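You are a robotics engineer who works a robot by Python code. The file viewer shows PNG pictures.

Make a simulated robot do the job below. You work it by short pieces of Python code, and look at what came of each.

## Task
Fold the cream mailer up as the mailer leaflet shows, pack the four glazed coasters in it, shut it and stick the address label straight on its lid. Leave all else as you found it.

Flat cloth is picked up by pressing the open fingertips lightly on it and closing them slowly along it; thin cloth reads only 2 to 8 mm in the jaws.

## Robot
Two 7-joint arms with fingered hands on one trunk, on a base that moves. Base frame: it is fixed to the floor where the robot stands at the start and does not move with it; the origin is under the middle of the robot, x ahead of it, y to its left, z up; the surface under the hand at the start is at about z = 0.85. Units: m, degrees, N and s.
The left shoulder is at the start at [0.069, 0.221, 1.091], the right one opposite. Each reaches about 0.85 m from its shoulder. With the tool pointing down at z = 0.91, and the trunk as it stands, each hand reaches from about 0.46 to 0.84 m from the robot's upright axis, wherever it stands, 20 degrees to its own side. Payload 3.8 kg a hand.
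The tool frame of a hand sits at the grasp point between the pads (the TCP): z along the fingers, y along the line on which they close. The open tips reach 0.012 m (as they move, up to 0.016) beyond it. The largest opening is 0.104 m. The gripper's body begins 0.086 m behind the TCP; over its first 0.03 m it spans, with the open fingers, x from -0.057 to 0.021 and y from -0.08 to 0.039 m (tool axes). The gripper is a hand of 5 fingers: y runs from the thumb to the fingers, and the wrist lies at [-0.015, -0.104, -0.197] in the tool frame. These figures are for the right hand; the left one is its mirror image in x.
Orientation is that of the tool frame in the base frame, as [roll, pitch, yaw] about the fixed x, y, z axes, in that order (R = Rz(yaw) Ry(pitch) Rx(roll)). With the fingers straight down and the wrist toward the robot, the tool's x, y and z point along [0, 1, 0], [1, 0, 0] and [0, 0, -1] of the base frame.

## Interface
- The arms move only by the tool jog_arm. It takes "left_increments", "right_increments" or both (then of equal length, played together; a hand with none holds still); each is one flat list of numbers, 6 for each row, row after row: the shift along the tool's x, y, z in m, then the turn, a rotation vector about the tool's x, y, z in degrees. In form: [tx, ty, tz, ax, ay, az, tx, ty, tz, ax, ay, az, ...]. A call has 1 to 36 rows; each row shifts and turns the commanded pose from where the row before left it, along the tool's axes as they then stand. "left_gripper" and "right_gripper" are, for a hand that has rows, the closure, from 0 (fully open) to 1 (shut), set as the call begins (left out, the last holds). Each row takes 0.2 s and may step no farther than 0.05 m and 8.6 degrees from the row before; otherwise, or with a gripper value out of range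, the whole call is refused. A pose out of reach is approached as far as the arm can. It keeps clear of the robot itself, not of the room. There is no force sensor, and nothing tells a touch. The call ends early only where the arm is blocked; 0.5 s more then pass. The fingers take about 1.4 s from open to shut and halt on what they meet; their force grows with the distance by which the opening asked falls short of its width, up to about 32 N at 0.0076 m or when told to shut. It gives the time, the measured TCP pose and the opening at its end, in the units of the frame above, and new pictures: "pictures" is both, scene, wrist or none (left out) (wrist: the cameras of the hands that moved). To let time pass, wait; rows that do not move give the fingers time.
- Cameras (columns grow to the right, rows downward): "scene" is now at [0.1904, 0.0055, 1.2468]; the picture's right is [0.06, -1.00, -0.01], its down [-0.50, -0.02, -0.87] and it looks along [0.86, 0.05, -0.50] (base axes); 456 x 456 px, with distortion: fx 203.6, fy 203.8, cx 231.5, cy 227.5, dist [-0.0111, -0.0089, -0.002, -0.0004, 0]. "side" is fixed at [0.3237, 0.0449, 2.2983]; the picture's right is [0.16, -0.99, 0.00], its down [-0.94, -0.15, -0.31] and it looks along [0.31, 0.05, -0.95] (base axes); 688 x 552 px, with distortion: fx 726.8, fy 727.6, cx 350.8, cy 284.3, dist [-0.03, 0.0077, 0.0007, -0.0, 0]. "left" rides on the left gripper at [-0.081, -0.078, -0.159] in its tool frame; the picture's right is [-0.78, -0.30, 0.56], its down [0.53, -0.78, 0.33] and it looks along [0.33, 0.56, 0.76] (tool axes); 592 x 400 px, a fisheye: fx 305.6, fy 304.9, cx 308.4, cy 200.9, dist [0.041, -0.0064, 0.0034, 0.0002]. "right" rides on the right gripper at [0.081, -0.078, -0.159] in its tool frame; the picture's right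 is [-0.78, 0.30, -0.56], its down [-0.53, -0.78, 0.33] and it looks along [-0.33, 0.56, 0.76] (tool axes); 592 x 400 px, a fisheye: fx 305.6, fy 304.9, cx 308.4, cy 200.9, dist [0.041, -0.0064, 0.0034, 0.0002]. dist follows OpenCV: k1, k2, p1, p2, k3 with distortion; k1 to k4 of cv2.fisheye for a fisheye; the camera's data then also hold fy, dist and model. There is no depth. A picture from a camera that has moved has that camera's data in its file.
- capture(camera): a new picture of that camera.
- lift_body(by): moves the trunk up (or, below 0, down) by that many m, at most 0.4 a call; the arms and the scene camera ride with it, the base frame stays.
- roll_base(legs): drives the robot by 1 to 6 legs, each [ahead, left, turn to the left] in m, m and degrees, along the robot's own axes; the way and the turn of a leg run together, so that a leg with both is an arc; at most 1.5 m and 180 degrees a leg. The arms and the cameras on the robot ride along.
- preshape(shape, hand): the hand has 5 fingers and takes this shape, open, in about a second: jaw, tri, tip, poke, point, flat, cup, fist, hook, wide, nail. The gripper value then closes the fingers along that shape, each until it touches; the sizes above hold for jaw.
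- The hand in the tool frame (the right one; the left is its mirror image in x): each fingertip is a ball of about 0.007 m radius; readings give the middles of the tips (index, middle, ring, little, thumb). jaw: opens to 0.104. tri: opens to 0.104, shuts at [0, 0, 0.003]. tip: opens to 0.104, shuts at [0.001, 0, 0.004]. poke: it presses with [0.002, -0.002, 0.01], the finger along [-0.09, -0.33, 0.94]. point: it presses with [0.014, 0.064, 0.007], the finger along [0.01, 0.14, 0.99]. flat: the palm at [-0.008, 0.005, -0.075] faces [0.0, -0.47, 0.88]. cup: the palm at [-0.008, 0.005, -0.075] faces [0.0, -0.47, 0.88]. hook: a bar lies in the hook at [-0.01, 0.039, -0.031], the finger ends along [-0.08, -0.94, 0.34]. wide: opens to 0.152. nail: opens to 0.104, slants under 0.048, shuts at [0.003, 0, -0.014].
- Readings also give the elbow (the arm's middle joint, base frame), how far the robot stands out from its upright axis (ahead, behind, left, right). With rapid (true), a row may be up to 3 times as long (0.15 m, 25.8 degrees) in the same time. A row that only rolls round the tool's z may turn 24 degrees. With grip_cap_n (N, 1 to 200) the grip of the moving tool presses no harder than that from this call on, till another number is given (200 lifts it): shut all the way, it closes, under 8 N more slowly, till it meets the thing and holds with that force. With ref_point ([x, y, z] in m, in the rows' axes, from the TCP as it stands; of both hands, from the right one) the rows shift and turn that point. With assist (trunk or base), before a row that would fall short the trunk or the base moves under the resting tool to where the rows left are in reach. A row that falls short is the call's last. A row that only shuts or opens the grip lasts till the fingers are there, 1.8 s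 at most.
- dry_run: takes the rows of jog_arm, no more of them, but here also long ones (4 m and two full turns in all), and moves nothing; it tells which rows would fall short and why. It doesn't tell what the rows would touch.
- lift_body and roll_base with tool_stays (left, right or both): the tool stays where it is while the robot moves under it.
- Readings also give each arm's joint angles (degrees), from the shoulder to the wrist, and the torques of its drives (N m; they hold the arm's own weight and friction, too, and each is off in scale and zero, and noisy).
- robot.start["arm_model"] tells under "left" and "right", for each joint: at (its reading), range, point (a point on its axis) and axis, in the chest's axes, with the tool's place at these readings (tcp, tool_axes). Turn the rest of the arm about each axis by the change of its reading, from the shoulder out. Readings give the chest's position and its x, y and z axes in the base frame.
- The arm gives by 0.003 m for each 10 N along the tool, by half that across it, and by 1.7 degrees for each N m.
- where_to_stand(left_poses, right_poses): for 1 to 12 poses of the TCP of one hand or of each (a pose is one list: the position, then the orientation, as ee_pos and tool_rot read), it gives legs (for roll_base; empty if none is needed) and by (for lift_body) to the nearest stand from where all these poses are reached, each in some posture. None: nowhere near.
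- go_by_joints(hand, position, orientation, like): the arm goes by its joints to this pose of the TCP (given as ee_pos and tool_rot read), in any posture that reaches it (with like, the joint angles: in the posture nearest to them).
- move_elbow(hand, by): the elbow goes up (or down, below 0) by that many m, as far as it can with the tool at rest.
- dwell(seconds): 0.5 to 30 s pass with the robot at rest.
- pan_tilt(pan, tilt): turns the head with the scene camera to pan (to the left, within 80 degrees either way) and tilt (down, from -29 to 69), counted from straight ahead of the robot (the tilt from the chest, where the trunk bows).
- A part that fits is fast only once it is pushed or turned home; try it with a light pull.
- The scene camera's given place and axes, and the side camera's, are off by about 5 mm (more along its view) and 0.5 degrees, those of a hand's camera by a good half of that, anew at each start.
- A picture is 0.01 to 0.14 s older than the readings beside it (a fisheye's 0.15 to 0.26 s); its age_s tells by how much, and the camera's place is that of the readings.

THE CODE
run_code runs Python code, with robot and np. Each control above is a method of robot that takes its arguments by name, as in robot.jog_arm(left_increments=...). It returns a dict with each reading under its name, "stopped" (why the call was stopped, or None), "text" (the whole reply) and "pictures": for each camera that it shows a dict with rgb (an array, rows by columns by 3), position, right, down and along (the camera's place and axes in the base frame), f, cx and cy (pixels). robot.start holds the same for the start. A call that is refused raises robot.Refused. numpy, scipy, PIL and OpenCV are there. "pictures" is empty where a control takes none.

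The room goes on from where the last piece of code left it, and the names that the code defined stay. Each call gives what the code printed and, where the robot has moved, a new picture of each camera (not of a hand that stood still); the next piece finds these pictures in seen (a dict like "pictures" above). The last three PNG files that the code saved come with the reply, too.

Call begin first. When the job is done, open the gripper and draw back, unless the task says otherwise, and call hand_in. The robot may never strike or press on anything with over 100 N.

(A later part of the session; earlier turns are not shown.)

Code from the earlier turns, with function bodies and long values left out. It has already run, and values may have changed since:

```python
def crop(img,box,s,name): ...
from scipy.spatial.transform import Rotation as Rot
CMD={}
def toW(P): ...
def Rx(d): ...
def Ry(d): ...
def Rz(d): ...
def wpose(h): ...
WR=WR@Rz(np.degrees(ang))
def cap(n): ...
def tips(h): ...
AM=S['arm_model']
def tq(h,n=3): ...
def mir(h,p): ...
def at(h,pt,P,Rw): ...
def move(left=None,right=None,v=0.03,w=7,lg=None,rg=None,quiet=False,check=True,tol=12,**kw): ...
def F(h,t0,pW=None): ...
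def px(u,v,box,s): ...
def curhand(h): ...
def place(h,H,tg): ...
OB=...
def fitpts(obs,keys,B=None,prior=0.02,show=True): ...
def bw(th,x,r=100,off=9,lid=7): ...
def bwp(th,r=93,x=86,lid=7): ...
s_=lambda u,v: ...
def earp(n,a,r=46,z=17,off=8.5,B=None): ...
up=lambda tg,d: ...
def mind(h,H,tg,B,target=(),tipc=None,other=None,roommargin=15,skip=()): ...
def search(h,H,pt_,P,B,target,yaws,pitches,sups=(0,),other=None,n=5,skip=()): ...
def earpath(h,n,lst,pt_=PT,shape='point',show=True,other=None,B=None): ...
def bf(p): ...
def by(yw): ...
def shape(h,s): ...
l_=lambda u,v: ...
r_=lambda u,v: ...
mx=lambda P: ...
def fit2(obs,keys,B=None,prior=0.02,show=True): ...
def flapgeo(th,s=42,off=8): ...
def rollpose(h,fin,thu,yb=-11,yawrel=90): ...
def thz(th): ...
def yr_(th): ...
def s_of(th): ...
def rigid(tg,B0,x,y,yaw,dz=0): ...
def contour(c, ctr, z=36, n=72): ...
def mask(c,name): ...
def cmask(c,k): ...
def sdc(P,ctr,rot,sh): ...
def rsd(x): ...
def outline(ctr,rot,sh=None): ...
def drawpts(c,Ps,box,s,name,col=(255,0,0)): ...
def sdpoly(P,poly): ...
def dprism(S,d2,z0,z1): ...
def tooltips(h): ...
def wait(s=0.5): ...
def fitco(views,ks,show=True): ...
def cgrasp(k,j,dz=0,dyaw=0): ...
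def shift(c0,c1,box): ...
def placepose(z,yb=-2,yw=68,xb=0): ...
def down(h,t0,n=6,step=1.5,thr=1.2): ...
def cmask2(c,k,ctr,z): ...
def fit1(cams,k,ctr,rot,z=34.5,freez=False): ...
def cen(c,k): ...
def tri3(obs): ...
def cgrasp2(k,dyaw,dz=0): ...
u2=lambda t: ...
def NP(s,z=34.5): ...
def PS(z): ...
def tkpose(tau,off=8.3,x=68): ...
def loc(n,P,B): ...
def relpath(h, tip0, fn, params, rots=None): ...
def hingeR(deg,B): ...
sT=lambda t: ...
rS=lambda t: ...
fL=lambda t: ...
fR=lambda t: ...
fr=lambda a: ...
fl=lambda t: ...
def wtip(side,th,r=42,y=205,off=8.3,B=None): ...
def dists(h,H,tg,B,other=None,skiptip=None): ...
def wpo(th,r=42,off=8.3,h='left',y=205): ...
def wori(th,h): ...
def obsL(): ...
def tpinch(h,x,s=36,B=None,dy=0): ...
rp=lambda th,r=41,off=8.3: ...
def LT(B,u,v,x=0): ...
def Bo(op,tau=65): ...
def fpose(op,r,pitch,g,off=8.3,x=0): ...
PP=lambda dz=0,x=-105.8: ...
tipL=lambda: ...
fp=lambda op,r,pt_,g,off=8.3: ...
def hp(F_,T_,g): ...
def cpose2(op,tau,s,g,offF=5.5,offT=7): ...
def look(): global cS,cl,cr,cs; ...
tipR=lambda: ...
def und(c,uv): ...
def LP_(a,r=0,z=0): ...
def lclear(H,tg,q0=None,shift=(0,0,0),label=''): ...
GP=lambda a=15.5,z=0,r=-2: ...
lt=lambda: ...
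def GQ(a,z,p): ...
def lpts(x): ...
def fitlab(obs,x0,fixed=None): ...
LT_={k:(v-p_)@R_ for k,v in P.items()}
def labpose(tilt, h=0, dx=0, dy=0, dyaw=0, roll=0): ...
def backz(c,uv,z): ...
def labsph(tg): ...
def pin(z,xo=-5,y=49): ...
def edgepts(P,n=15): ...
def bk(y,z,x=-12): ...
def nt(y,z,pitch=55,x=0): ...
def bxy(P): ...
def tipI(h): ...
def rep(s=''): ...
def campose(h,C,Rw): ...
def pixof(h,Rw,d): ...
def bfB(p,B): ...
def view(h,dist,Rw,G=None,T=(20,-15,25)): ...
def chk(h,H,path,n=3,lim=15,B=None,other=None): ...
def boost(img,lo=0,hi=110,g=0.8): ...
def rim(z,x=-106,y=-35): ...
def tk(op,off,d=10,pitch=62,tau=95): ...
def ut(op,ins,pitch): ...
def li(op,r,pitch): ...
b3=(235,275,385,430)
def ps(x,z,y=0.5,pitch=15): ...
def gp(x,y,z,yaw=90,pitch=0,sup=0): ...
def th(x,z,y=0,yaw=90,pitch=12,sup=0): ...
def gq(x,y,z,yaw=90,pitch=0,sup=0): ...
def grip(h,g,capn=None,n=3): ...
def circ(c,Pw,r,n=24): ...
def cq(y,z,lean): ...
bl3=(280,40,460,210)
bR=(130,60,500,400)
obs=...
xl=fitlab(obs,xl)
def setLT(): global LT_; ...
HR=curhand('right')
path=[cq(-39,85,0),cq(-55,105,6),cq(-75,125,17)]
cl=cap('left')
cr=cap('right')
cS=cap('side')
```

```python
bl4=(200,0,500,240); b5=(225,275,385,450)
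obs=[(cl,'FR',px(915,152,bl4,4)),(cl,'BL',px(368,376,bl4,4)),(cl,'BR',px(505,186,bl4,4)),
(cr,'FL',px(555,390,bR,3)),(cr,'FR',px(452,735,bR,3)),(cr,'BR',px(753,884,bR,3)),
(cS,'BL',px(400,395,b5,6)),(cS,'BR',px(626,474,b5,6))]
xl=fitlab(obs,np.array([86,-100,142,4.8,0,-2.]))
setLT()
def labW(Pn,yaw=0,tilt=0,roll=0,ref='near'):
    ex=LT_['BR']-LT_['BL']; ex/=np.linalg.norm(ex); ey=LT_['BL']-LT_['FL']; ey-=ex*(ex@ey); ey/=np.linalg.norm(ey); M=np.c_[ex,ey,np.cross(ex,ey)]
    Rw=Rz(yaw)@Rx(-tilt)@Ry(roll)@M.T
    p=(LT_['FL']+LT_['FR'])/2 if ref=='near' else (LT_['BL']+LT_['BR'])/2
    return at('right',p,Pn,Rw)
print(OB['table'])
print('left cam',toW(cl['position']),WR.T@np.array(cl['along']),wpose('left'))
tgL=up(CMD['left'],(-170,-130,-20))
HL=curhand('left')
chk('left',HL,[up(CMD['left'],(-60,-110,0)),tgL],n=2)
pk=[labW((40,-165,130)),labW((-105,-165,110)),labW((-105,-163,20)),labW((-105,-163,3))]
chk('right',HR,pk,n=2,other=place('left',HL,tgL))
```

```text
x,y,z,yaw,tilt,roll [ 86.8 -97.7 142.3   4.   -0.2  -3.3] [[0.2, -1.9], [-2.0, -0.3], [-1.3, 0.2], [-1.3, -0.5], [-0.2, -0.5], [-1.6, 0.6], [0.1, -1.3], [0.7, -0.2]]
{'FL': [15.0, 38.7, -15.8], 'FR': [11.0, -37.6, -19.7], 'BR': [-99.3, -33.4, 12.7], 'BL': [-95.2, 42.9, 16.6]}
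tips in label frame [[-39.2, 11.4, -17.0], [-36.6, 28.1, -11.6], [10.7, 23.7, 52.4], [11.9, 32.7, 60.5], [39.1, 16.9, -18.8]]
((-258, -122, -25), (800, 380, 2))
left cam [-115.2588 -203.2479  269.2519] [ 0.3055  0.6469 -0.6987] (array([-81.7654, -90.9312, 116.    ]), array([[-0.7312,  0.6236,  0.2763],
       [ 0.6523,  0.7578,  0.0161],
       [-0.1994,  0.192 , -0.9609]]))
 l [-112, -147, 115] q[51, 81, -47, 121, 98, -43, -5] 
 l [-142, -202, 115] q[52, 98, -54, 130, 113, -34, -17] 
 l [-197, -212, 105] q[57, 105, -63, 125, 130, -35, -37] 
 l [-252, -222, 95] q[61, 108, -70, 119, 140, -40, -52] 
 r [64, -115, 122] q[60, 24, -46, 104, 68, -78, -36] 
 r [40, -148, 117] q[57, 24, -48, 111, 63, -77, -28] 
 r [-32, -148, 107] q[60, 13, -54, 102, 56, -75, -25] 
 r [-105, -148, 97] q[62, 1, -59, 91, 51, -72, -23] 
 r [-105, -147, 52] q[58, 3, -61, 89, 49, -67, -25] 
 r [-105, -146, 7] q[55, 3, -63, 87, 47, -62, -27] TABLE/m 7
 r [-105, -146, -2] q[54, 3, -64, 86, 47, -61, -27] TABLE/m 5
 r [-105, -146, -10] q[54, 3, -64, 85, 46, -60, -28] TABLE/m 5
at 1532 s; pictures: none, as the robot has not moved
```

```python
def lookpose(h,target,dirv,dist,R0=None,roll=0):
    R0=WR.T@CMD[h][1] if R0 is None else R0
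    a=R0@mir(h,(-0.33,0.56,0.76)); a/=np.linalg.norm(a); d=np.array(dirv,float); d/=np.linalg.norm(d)
    ax=np.cross(a,d); ang=np.arctan2(np.linalg.norm(ax),a@d); Rw=Rot.from_rotvec(d*np.radians(roll)).as_matrix()@Rot.from_rotvec(ax/np.linalg.norm(ax)*ang).as_matrix()@R0
    return campose(h,np.array(target)-d*dist,Rw)
for dv,ro in [((0.6,0.6,-0.5),0),((0.7,0.5,-0.45),0),((0.7,0.5,-0.45),20),((0.75,0.45,-0.4),-20)]:
    tgL=lookpose('left',(-105,-105,2),dv,370,roll=ro)
    chk('left',HL,[up(CMD['left'],(-50,-60,10)),tgL],n=2,other=place('right',HR,pk[-1])); print()
print(AM['left']['range'])
```

```text
l [-107, -122, 120] q[53, 74, -46, 116, 96, -48, -5] OTHER palm/t 30
 l [-132, -152, 125] q[50, 85, -46, 120, 105, -43, -10] OTHER palm/i 29
 l [-184, -184, 94] q[52, 96, -60, 115, 144, -38, -55] OTHER palm/i 23
 l [-236, -217, 63] q[72, 98, -90, 105, 163, -52, -83] 

 l [-107, -122, 120] q[53, 74, -46, 116, 96, -48, -5] OTHER palm/t 30
 l [-132, -152, 125] q[50, 85, -46, 120, 105, -43, -10] OTHER palm/i 29
 l [-193, -175, 89] q[47, 92, -55, 108, 148, -45, -60] OTHER palm/i 22
 l [-253, -198, 54] q[25, 86, -41, 88, 163, -67, -84] 

 l [-107, -122, 120] q[53, 74, -46, 116, 96, -48, -5] OTHER palm/t 30
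 l [-132, -152, 125] q[50, 85, -46, 120, 105, -43, -10] OTHER palm/i 29
 l [-195, -170, 92] q[47, 91, -53, 109, 142, -46, -64] OTHER palm/i 21
 l [-258, -187, 59] q[43, 87, -54, 91, 155, -67, -95] 

 l [-107, -122, 120] q[53, 74, -46, 116, 96, -48, -5] OTHER palm/t 30
 l [-132, -152, 125] q[50, 85, -46, 120, 105, -43, -10] OTHER palm/i 29
 l [-194, -176, 84] q[43, 90, -54, 104, 155, -47, -58] OTHER palm/i 22
 l [-256, -200, 43] q[17, 76, -31, 78, 163, -75, -69] 

[[-66.0, 170.0], [-23.0, 147.0], [-147.0, 147.0], [2.0, 144.0], [-164.0, 164.0], [-115.0, 115.0], [-172.0, 172.0]]
at 1532 s; pictures: none, as the robot has not moved
```

```python
tgL=up(CMD['left'],(-155,-55,40))
chk('left',HL,[tgL],n=3,other=place('right',HR,pk[-1]))
move(left=tgL,v=0.05)
pk=[labW((40,-165,130)),labW((-105,-165,110)),labW((-105,-165,28),tilt=1.5)]
chk('right',HR,pk,n=2,other=place('left',HL,tgL))
```

```text
l [-134, -111, 128] q[53, 75, -44, 111, 101, -50, -11] 
 l [-186, -129, 142] q[51, 85, -43, 111, 114, -49, -22] 
 l [-237, -147, 155] q[51, 94, -45, 108, 128, -51, -34] 
left at [-239.6 -148.3  157.4] dev [-2.4 -1.1  2.3] [-0.2  0.2 -0.1] w 0.0962 q [45.9, 94.7, -39.5, 107.9, 128.7, -51.0, -34.6]
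 r [64, -115, 122] q[60, 24, -46, 104, 68, -78, -36] 
 r [40, -148, 117] q[57, 24, -48, 111, 63, -77, -28] 
 r [-32, -148, 107] q[60, 13, -54, 103, 56, -75, -25] 
 r [-105, -148, 97] q[62, 1, -59, 91, 51, -72, -23] 
 r [-105, -148, 55] q[59, 2, -61, 89, 49, -68, -24] 
 r [-105, -148, 14] q[56, 3, -63, 87, 48, -63, -26] TABLE/m 13
at 1534 s; pictures: scene, left, side
```

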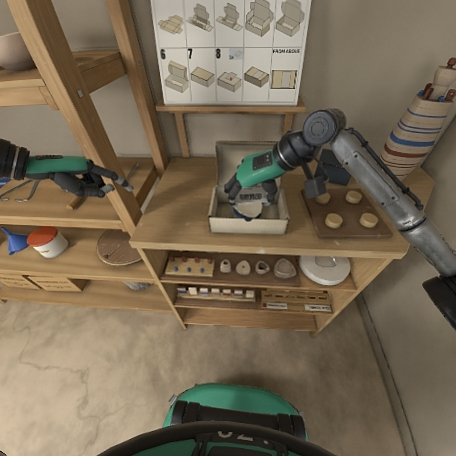

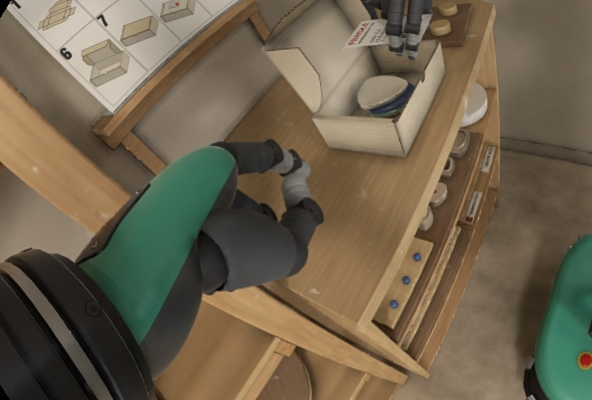

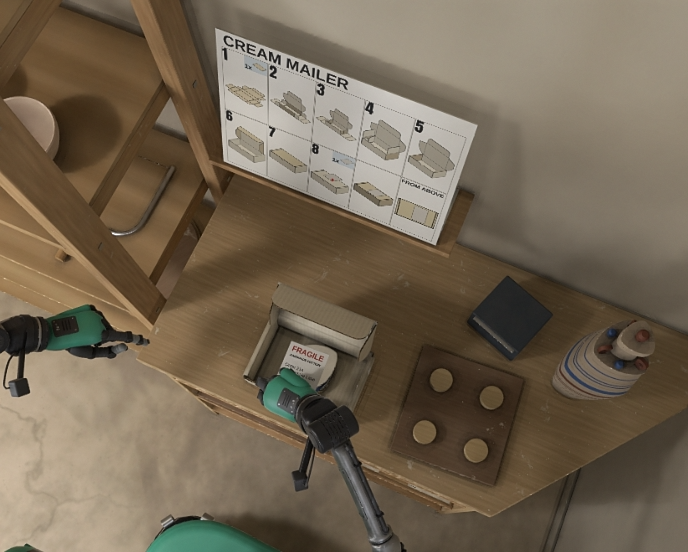

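```python
move(right=pk[:2],v=0.04,w=5); move(right=pk[2],v=0.025)
wait(0.5)
cl=cap('left');cr=cap('right');cS=cap('side');cs=cap('scene')
bl5=(300,110,500,290); bs5=(130,310,270,450)
crop(cl['rgb'],bl5,5,'a.png');crop(cr['rgb'],bR,3,'b.png');crop(cS['rgb'],bs5,7,'c.png')
```

```text
right at [-106.1 -145.3   94.5] dev [-1.4  2.2 -2.1] [-0.5  0.1 -0.3] w 0.0616 q [62.6, 1.2, -59.0, 90.2, 50.9, -71.4, -22.5]
right at [-105.  -148.2   13.9] dev [-0.3 -0.3 -0.2] [ 0.4 -0.1 -0.2] w 0.0616 q [55.8, 2.8, -62.8, 86.5, 48.1, -63.1, -26.2]
at 1537 s; pictures: scene, right, side, a.png, b.png, c.png
```

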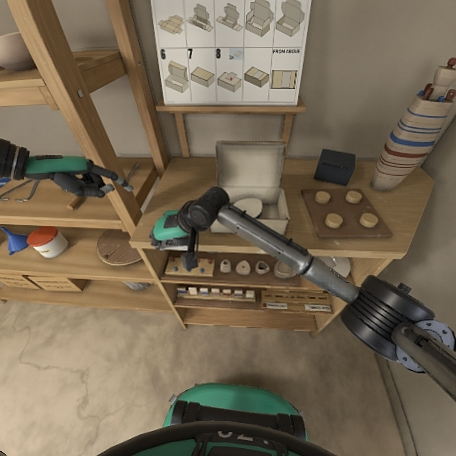

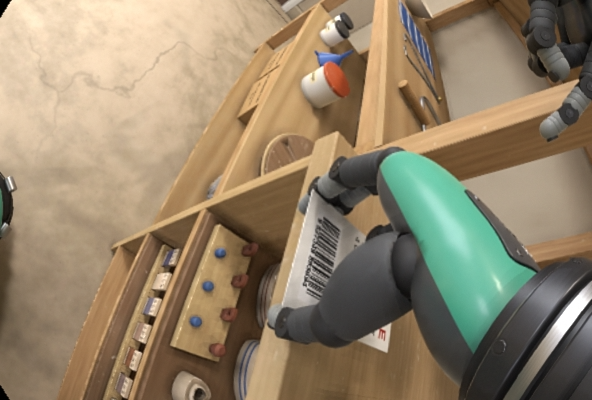

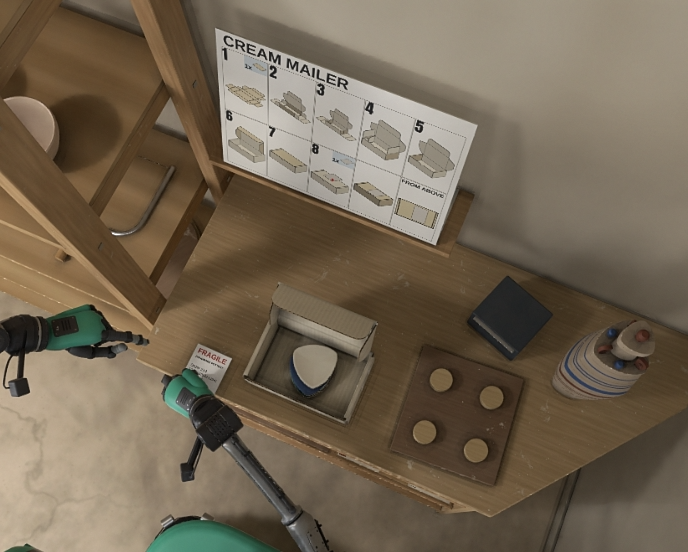

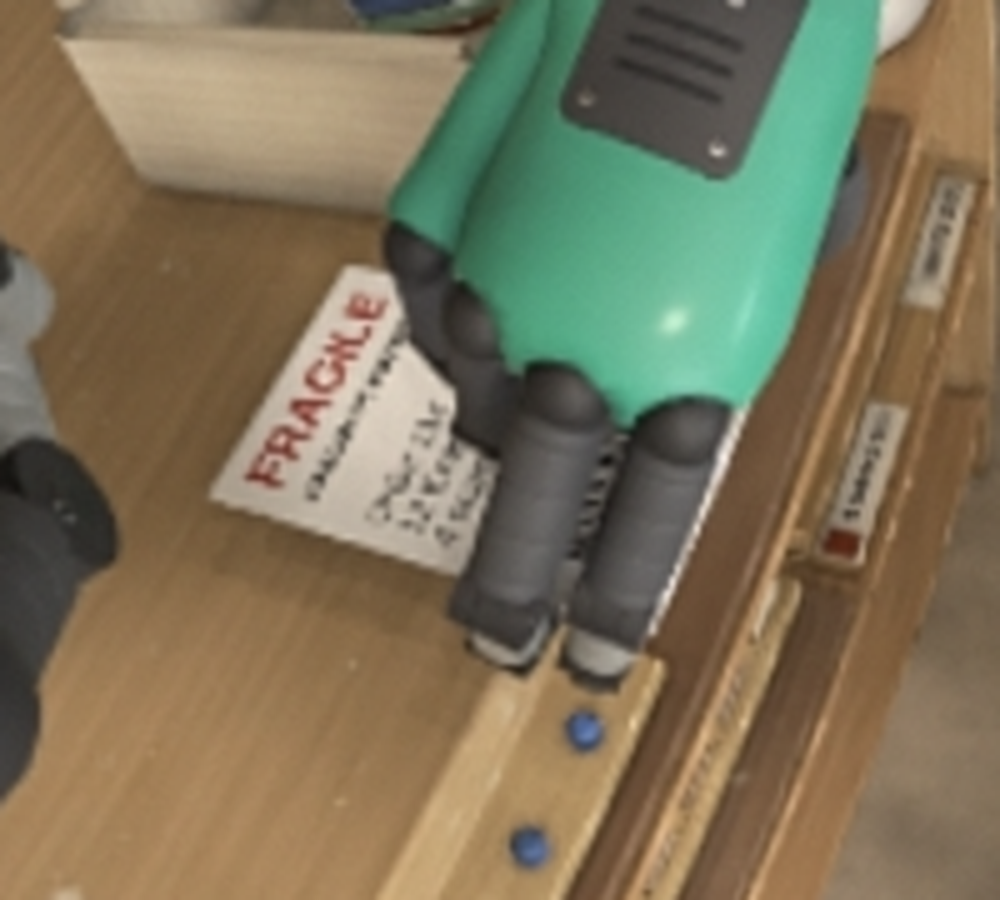

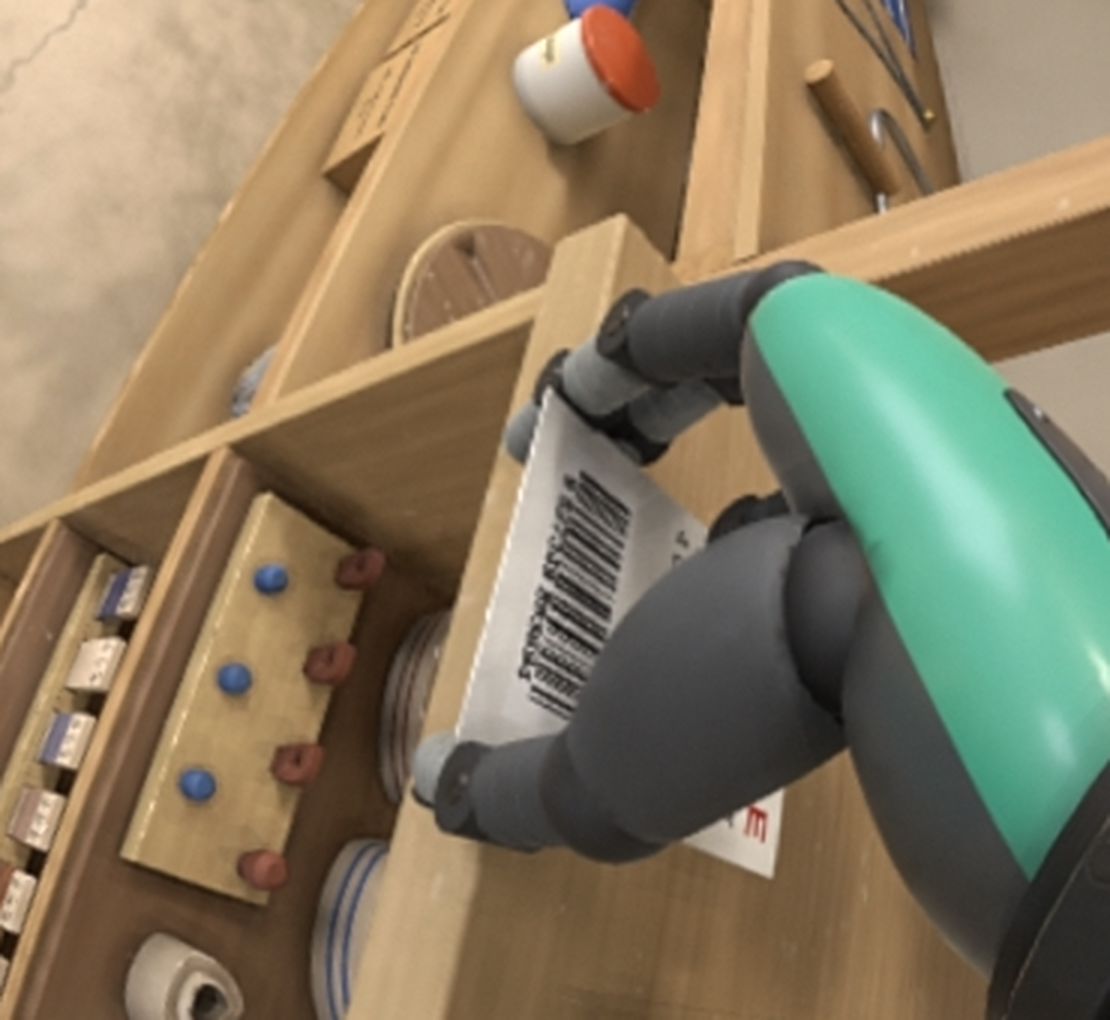

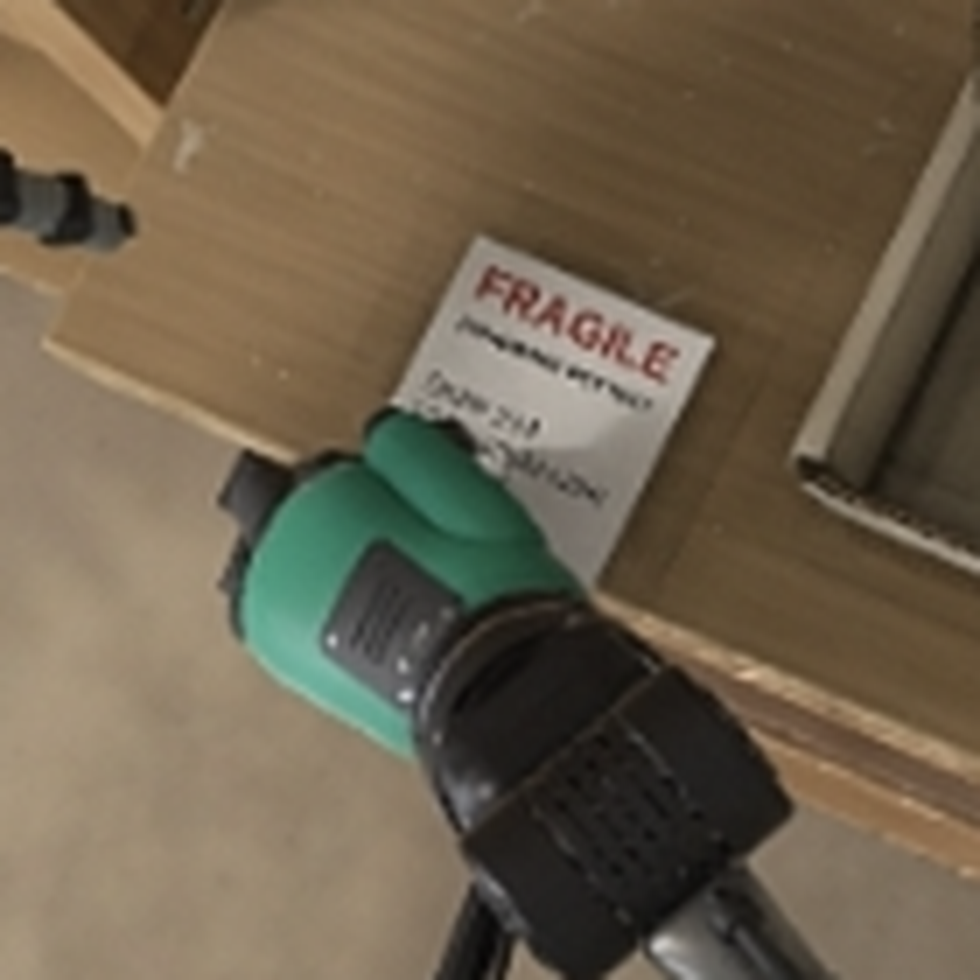

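```python
obs=[(cl,'BL',px(210,497,bl5,5)),(cl,'BR',px(346,266,bl5,5)),
(cr,'FL',px(549,388,bR,3)),(cr,'FR',px(455,735,bR,3)),(cr,'BR',px(773,878,bR,3)),
(cS,'BL',px(476,234,bs5,7)),(cS,'BR',px(716,338,bs5,7))]
xl=fitlab(obs,np.array([-105,-165,28,0,1.5,0.]))
setLT()
for c,uv in [(cl,px(495,680,bl5,5)),(cl,px(378,895,bl5,5)),(cr,px(625,213,bR,3)),(cr,px(485,850,bR,3)),(cr,px(443,1015,bR,3)),(cS,px(45,337,bs5,7)),(cS,px(280,452,bs5,7)),(cS,px(610,600,bs5,7)),(cS,px(975,780,bs5,7))]:
    print(np.round(backz(c,uv,2),1))
print(np.round(tips('right'),1))
```

```text
x,y,z,yaw,tilt,roll [-106.1 -165.7   27.7    1.    -1.1   -0.6] [[-0.7, 0.5], [-0.1, -0.2], [-0.3, -0.7], [0.1, 0.3], [-0.2, 0.9], [-0.1, -0.6], [-0.5, -0.0]]
{'FL': [16.4, 39.4, -15.1], 'FR': [10.8, -36.8, -19.2], 'BR': [-100.8, -30.0, 7.9], 'BL': [-95.1, 46.2, 12.0]}
tips in label frame [[-38.3, 11.7, -16.5], [-34.9, 29.0, -12.5], [12.4, 26.4, 51.7], [13.9, 35.7, 59.4], [39.2, 14.9, -19.5]]
[-154.7 -128.8]
[-211.4 -129. ]
[-250.3 -133.8]
[ -57.1 -125.1]
[ -20.9 -124.5]
[-252.3 -129.5]
[-173.8 -129.5]
[ -67.3 -126.2]
[  50.2 -126.9]
[[-144.5 -154.3   11. ]
 [-141.4 -137.1   15.3]
 [ -94.7 -140.1   80. ]
 [ -93.4 -130.9   87.8]
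 [ -67.  -149.8    8.9]]
at 1537 s; pictures: none, as the robot has not moved
```

```python
move(right=labW((-105,-170,20),yaw=1,tilt=1.2),v=0.012,w=3)
t0R=tq('right')
move(right=labW((-105,-170,9),yaw=1,tilt=1.2),v=0.008,w=3)
wait(0.5); print(F('right',t0R))
cl=cap('left');cr=cap('right');cS=cap('side');cs=cap('scene')
crop(cl['rgb'],bl5,5,'a.png');crop(cr['rgb'],bR,3,'b.png');crop(cS['rgb'],bs5,7,'c.png');print(np.round(tips('right'),1))
```

```text
right at [-103.1 -150.8    6.2] dev [0.8 2.3 0.1] [ 0.2  0.3 -0. ] w 0.0616 q [54.9, 3.0, -62.2, 85.7, 50.3, -62.9, -27.0]
right at [-103.9 -151.9   -4.6] dev [0.  1.2 0.3] [0.2 0.2 0. ] w 0.0616 q [54.1, 2.9, -62.7, 84.7, 49.9, -61.7, -27.7]
[ 0.2 -0.2 -0.1]
[[-143.7 -158.2   -7.1]
 [-140.6 -140.9   -3.4]
 [ -92.9 -141.5   60.7]
 [ -91.5 -132.1   68.2]
 [ -66.3 -153.8  -10.4]]
at 1541 s; pictures: scene, right, side, a.png, b.png, c.png
```

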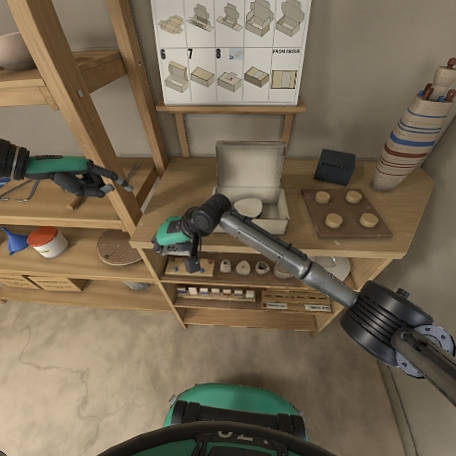

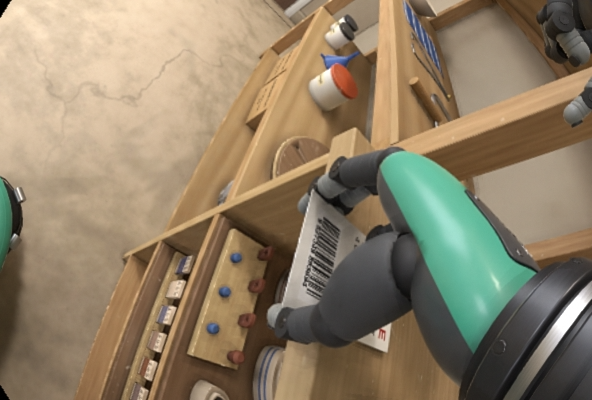

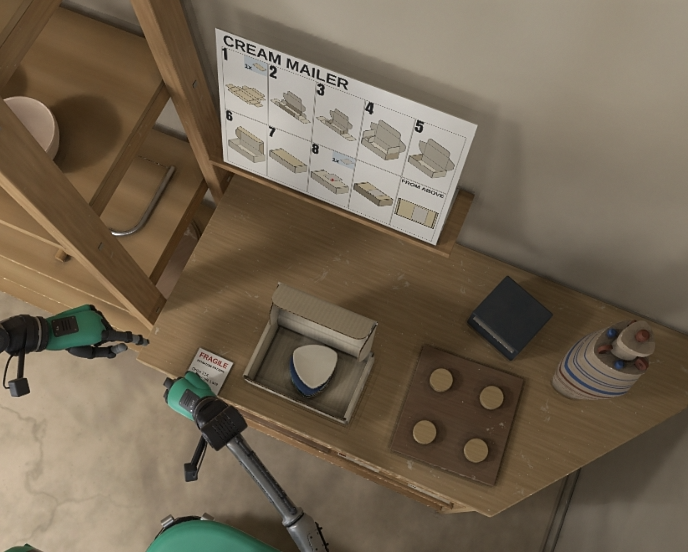

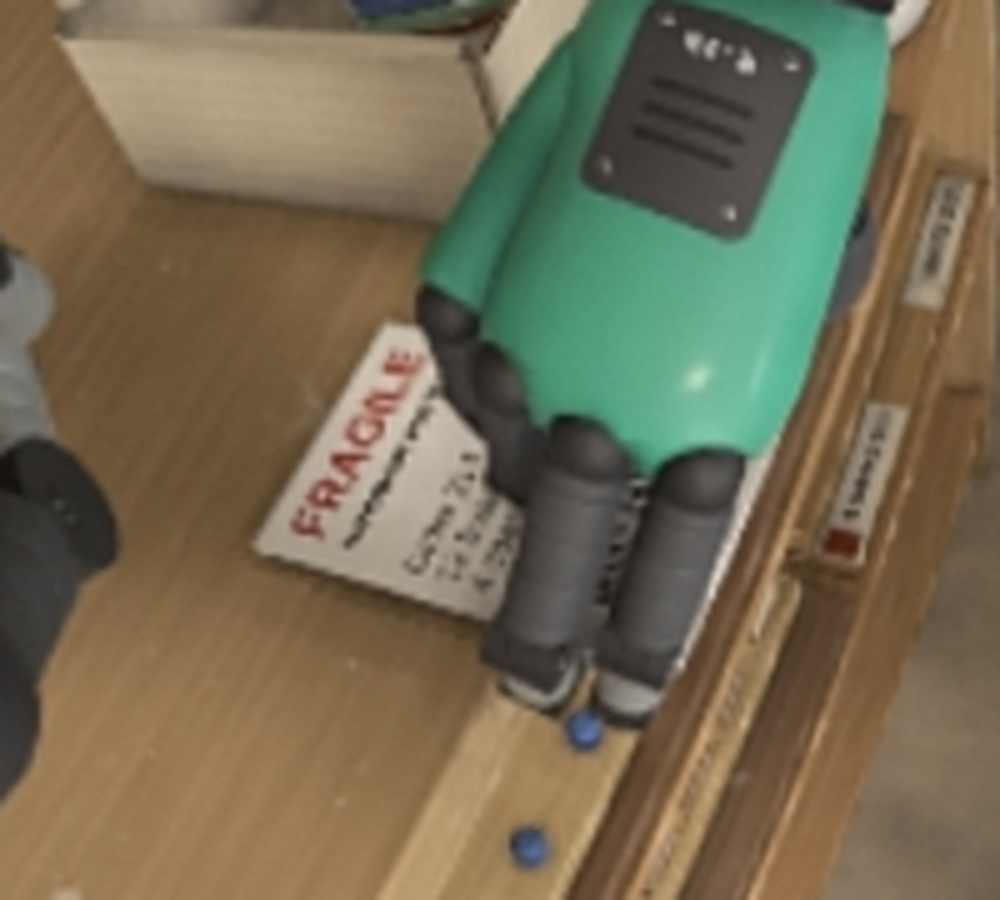

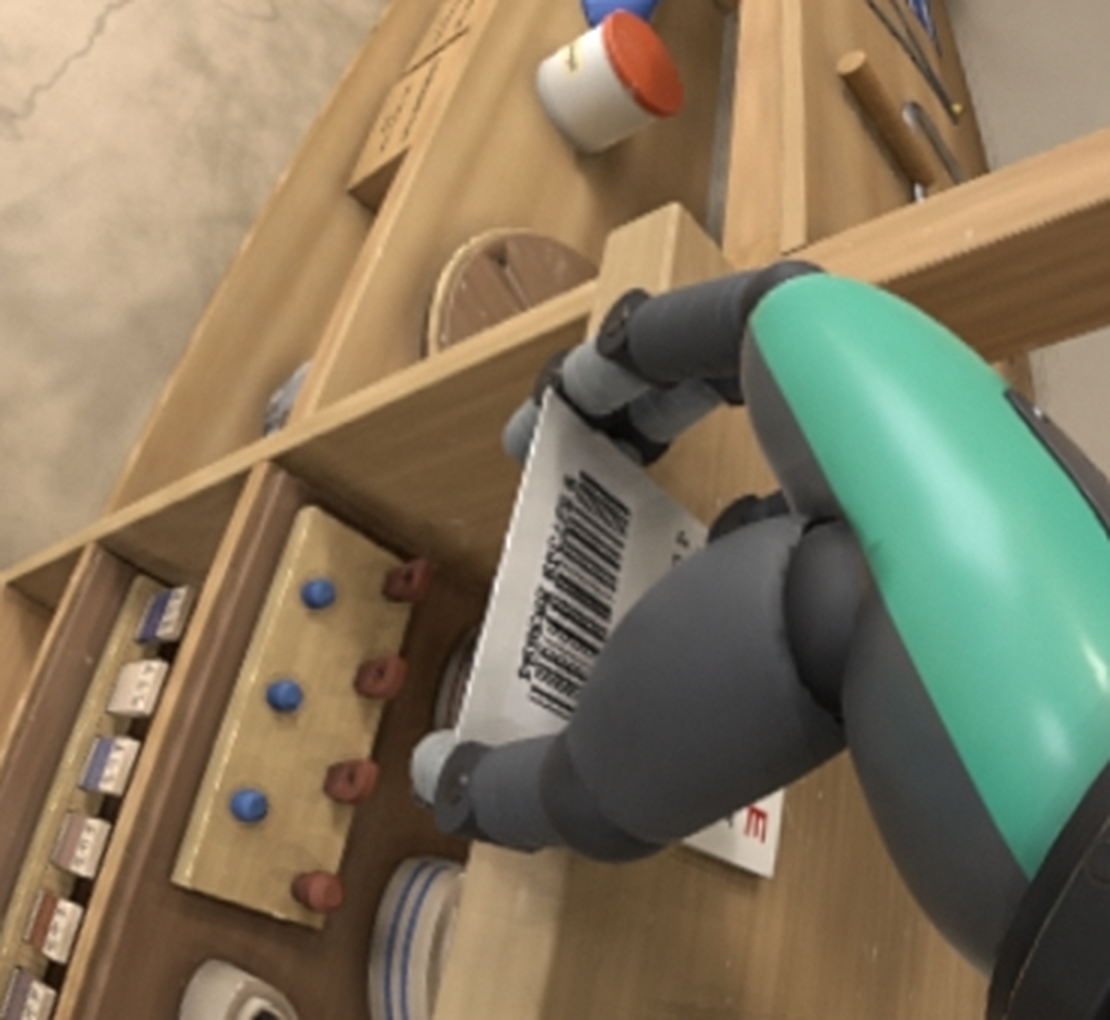

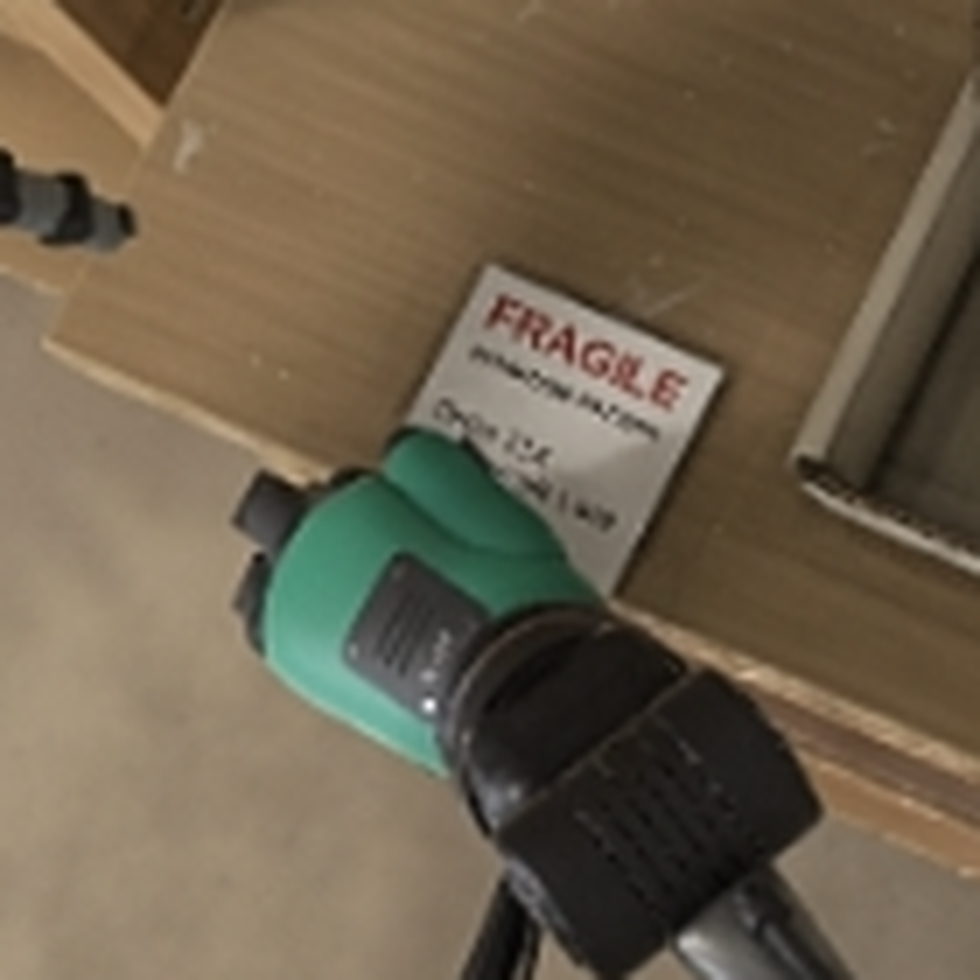

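```python
move(right=labW((-105,-170,5.5),yaw=1,tilt=1.2),v=0.005,w=3)
wait(0.5); print(F('right',t0R))
cr=cap('right'); crop(cr['rgb'],bR,3,'c.png')
grip('right',0.35)
cl=cap('left');cr=cap('right');cS=cap('side');cs=cap('scene')
crop(cl['rgb'],bl5,5,'a.png');crop(cr['rgb'],bR,3,'b.png');print(np.round(tips('right'),1))
```

```text
right at [-104.4 -151.1   -7.4] dev [-0.4  2.   1. ] [ 0.2  0.3 -0. ] w 0.0616 q [54.0, 2.9, -62.8, 84.4, 49.8, -61.4, -27.8]
[ 0.  -0.1  0. ]
right at [-104.3 -151.1   -7.4] dev [-0.3  2.   1. ] [ 0.2  0.3 -0. ] w 0.0662 q [54.0, 2.9, -62.8, 84.5, 49.8, -61.4, -27.8]
[[9.5, 41.7, 4.3], [-8.8, 40.2, 4.0], [-0.3, -40.8, 2.8]]
[[-146.6 -157.6  -10.6]
 [-144.  -139.9   -6.5]
 [ -93.1 -140.5   57.7]
 [ -91.7 -131.1   65.2]
 [ -63.8 -151.9  -13.1]]
at 1544 s; pictures: scene, right, side, c.png, a.png, b.png
```

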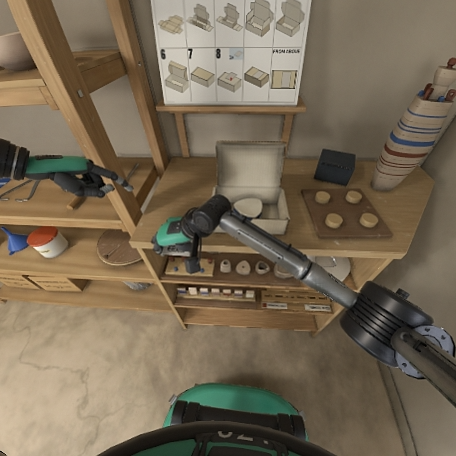

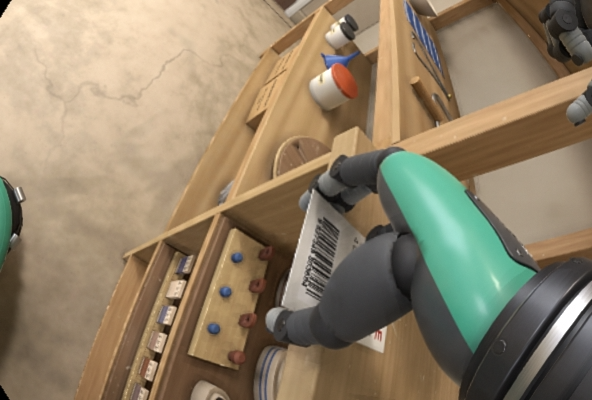

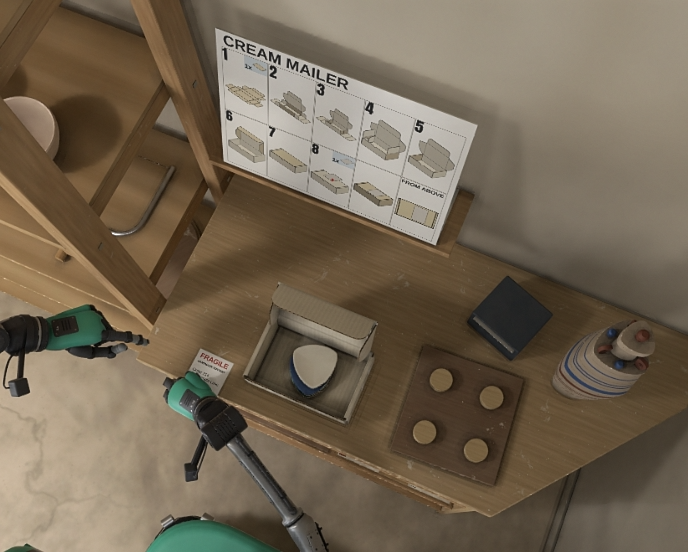

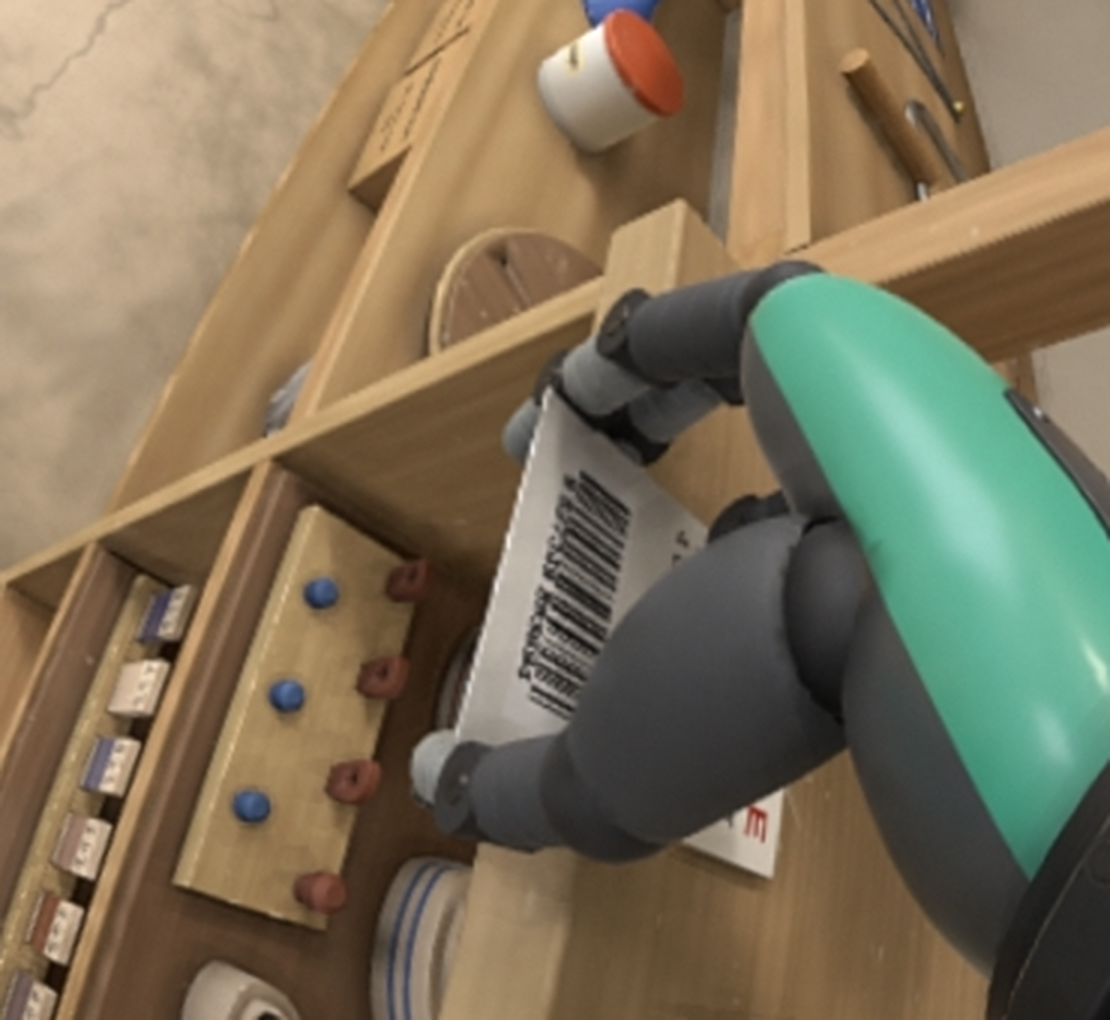

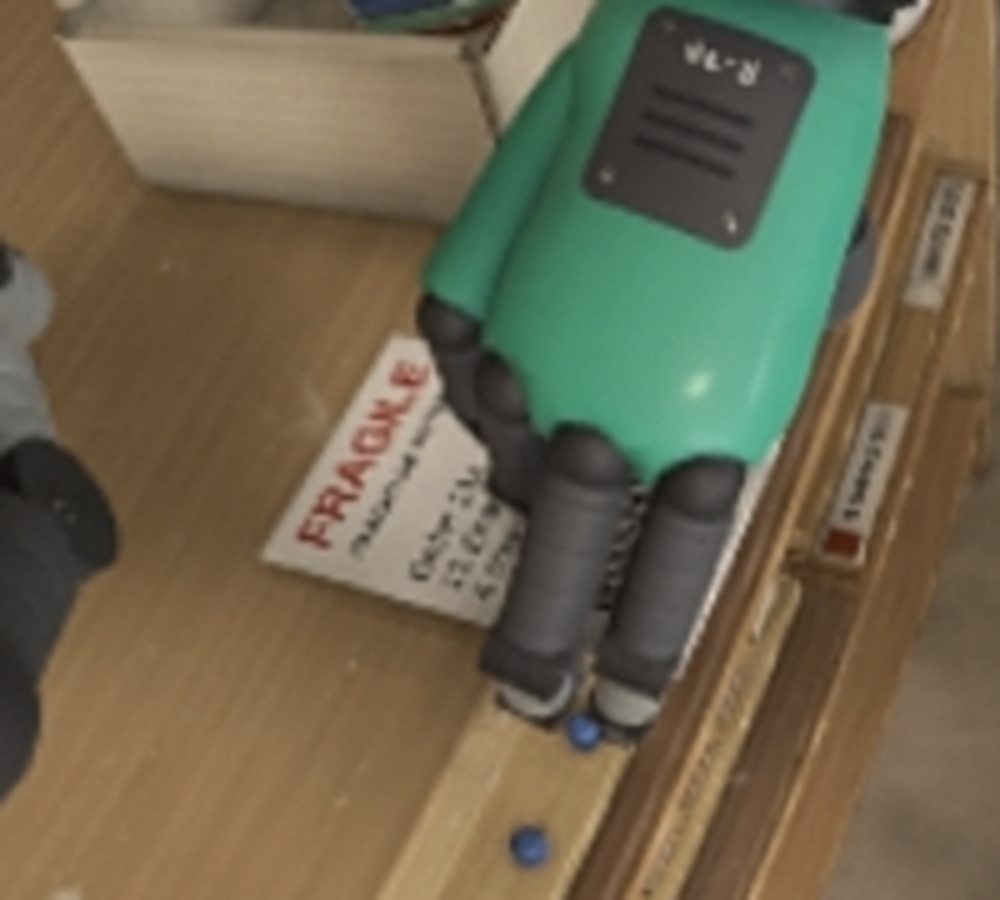

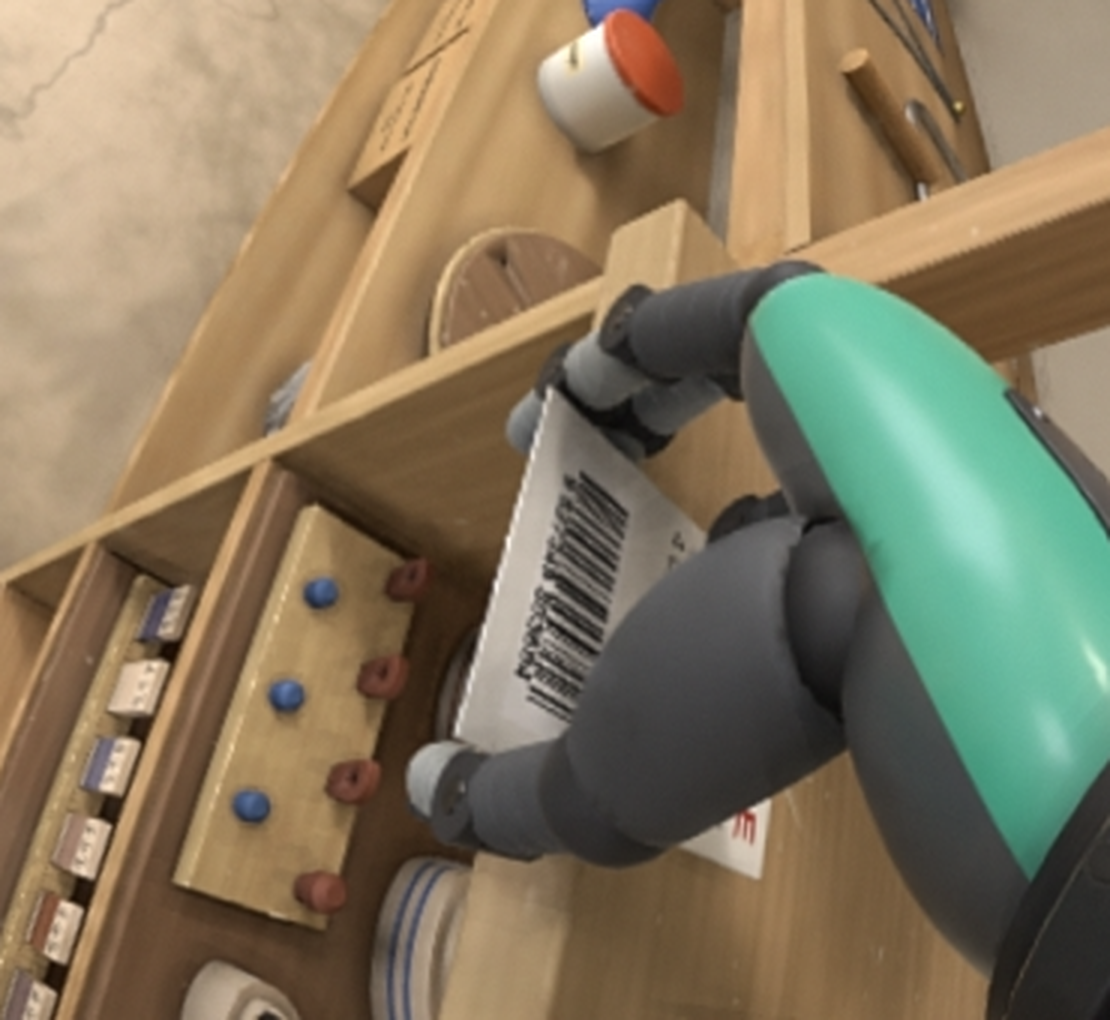

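```python
move(right=up(CMD['right'],(0,0,-2)),v=0.005)
for g in (0.31,0.27,0.22,0.15,0.0):
    grip('right',g,n=1)
cl=cap('left');cr=cap('right');cS=cap('side');cs=cap('scene')
crop(cl['rgb'],bl5,5,'a.png');crop(cr['rgb'],bR,3,'b.png');crop(cS['rgb'],bs5,7,'c.png');print(np.round(tips('right'),1))
```

```text
right at [-104.8 -150.7   -9.9] dev [-0.9  2.4  0.5] [ 0.2  0.3 -0. ] w 0.0662 q [53.8, 2.9, -62.9, 84.5, 49.7, -61.2, -27.8]
right at [-104.8 -150.7   -9.7] dev [-0.9  2.4  0.7] [ 0.2  0.3 -0. ] w 0.0708 q [53.8, 2.9, -62.9, 84.5, 49.7, -61.2, -27.8]
[[9.8, 42.9, 3.2], [-9.1, 41.9, 4.5], [0.2, -42.7, 3.0]]
right at [-104.8 -150.7   -9.7] dev [-0.9  2.4  0.7] [ 0.2  0.3 -0. ] w 0.0757 q [53.8, 2.9, -62.9, 84.5, 49.7, -61.2, -27.8]
[[8.7, 44.8, 3.6], [-9.5, 45.1, 4.2], [0.3, -46.4, 3.5]]
right at [-104.8 -150.7   -9.7] dev [-0.9  2.4  0.7] [ 0.2  0.3 -0. ] w 0.0813 q [53.8, 2.9, -62.9, 84.5, 49.7, -61.2, -27.8]
[[9.2, 47.3, 4.2], [-8.9, 47.6, 4.2], [0.4, -49.1, 2.6]]
right at [-104.8 -150.7   -9.7] dev [-0.9  2.4  0.7] [ 0.2  0.3 -0. ] w 0.088 q [53.8, 2.9, -62.9, 84.5, 49.7, -61.2, -27.8]
[[8.8, 52.1, 3.9], [-9.1, 51.0, 3.6], [-0.5, -52.3, 2.9]]
right at [-104.8 -150.7   -9.7] dev [-0.9  2.4  0.7] [ 0.2  0.3 -0. ] w 0.0988 q [53.8, 2.9, -62.9, 84.5, 49.7, -61.2, -27.8]
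[[8.8, 59.0, 3.5], [-8.9, 58.9, 4.3], [0.1, -59.4, 0.6]]
[[-164.3 -155.9  -10.7]
 [-163.2 -138.5   -7.7]
 [ -92.9 -139.5   49.8]
 [ -90.6 -129.4   57.8]
 [ -45.6 -153.3  -14.7]]
at 1555 s; pictures: scene, right, side, a.png, b.png, c.png
```

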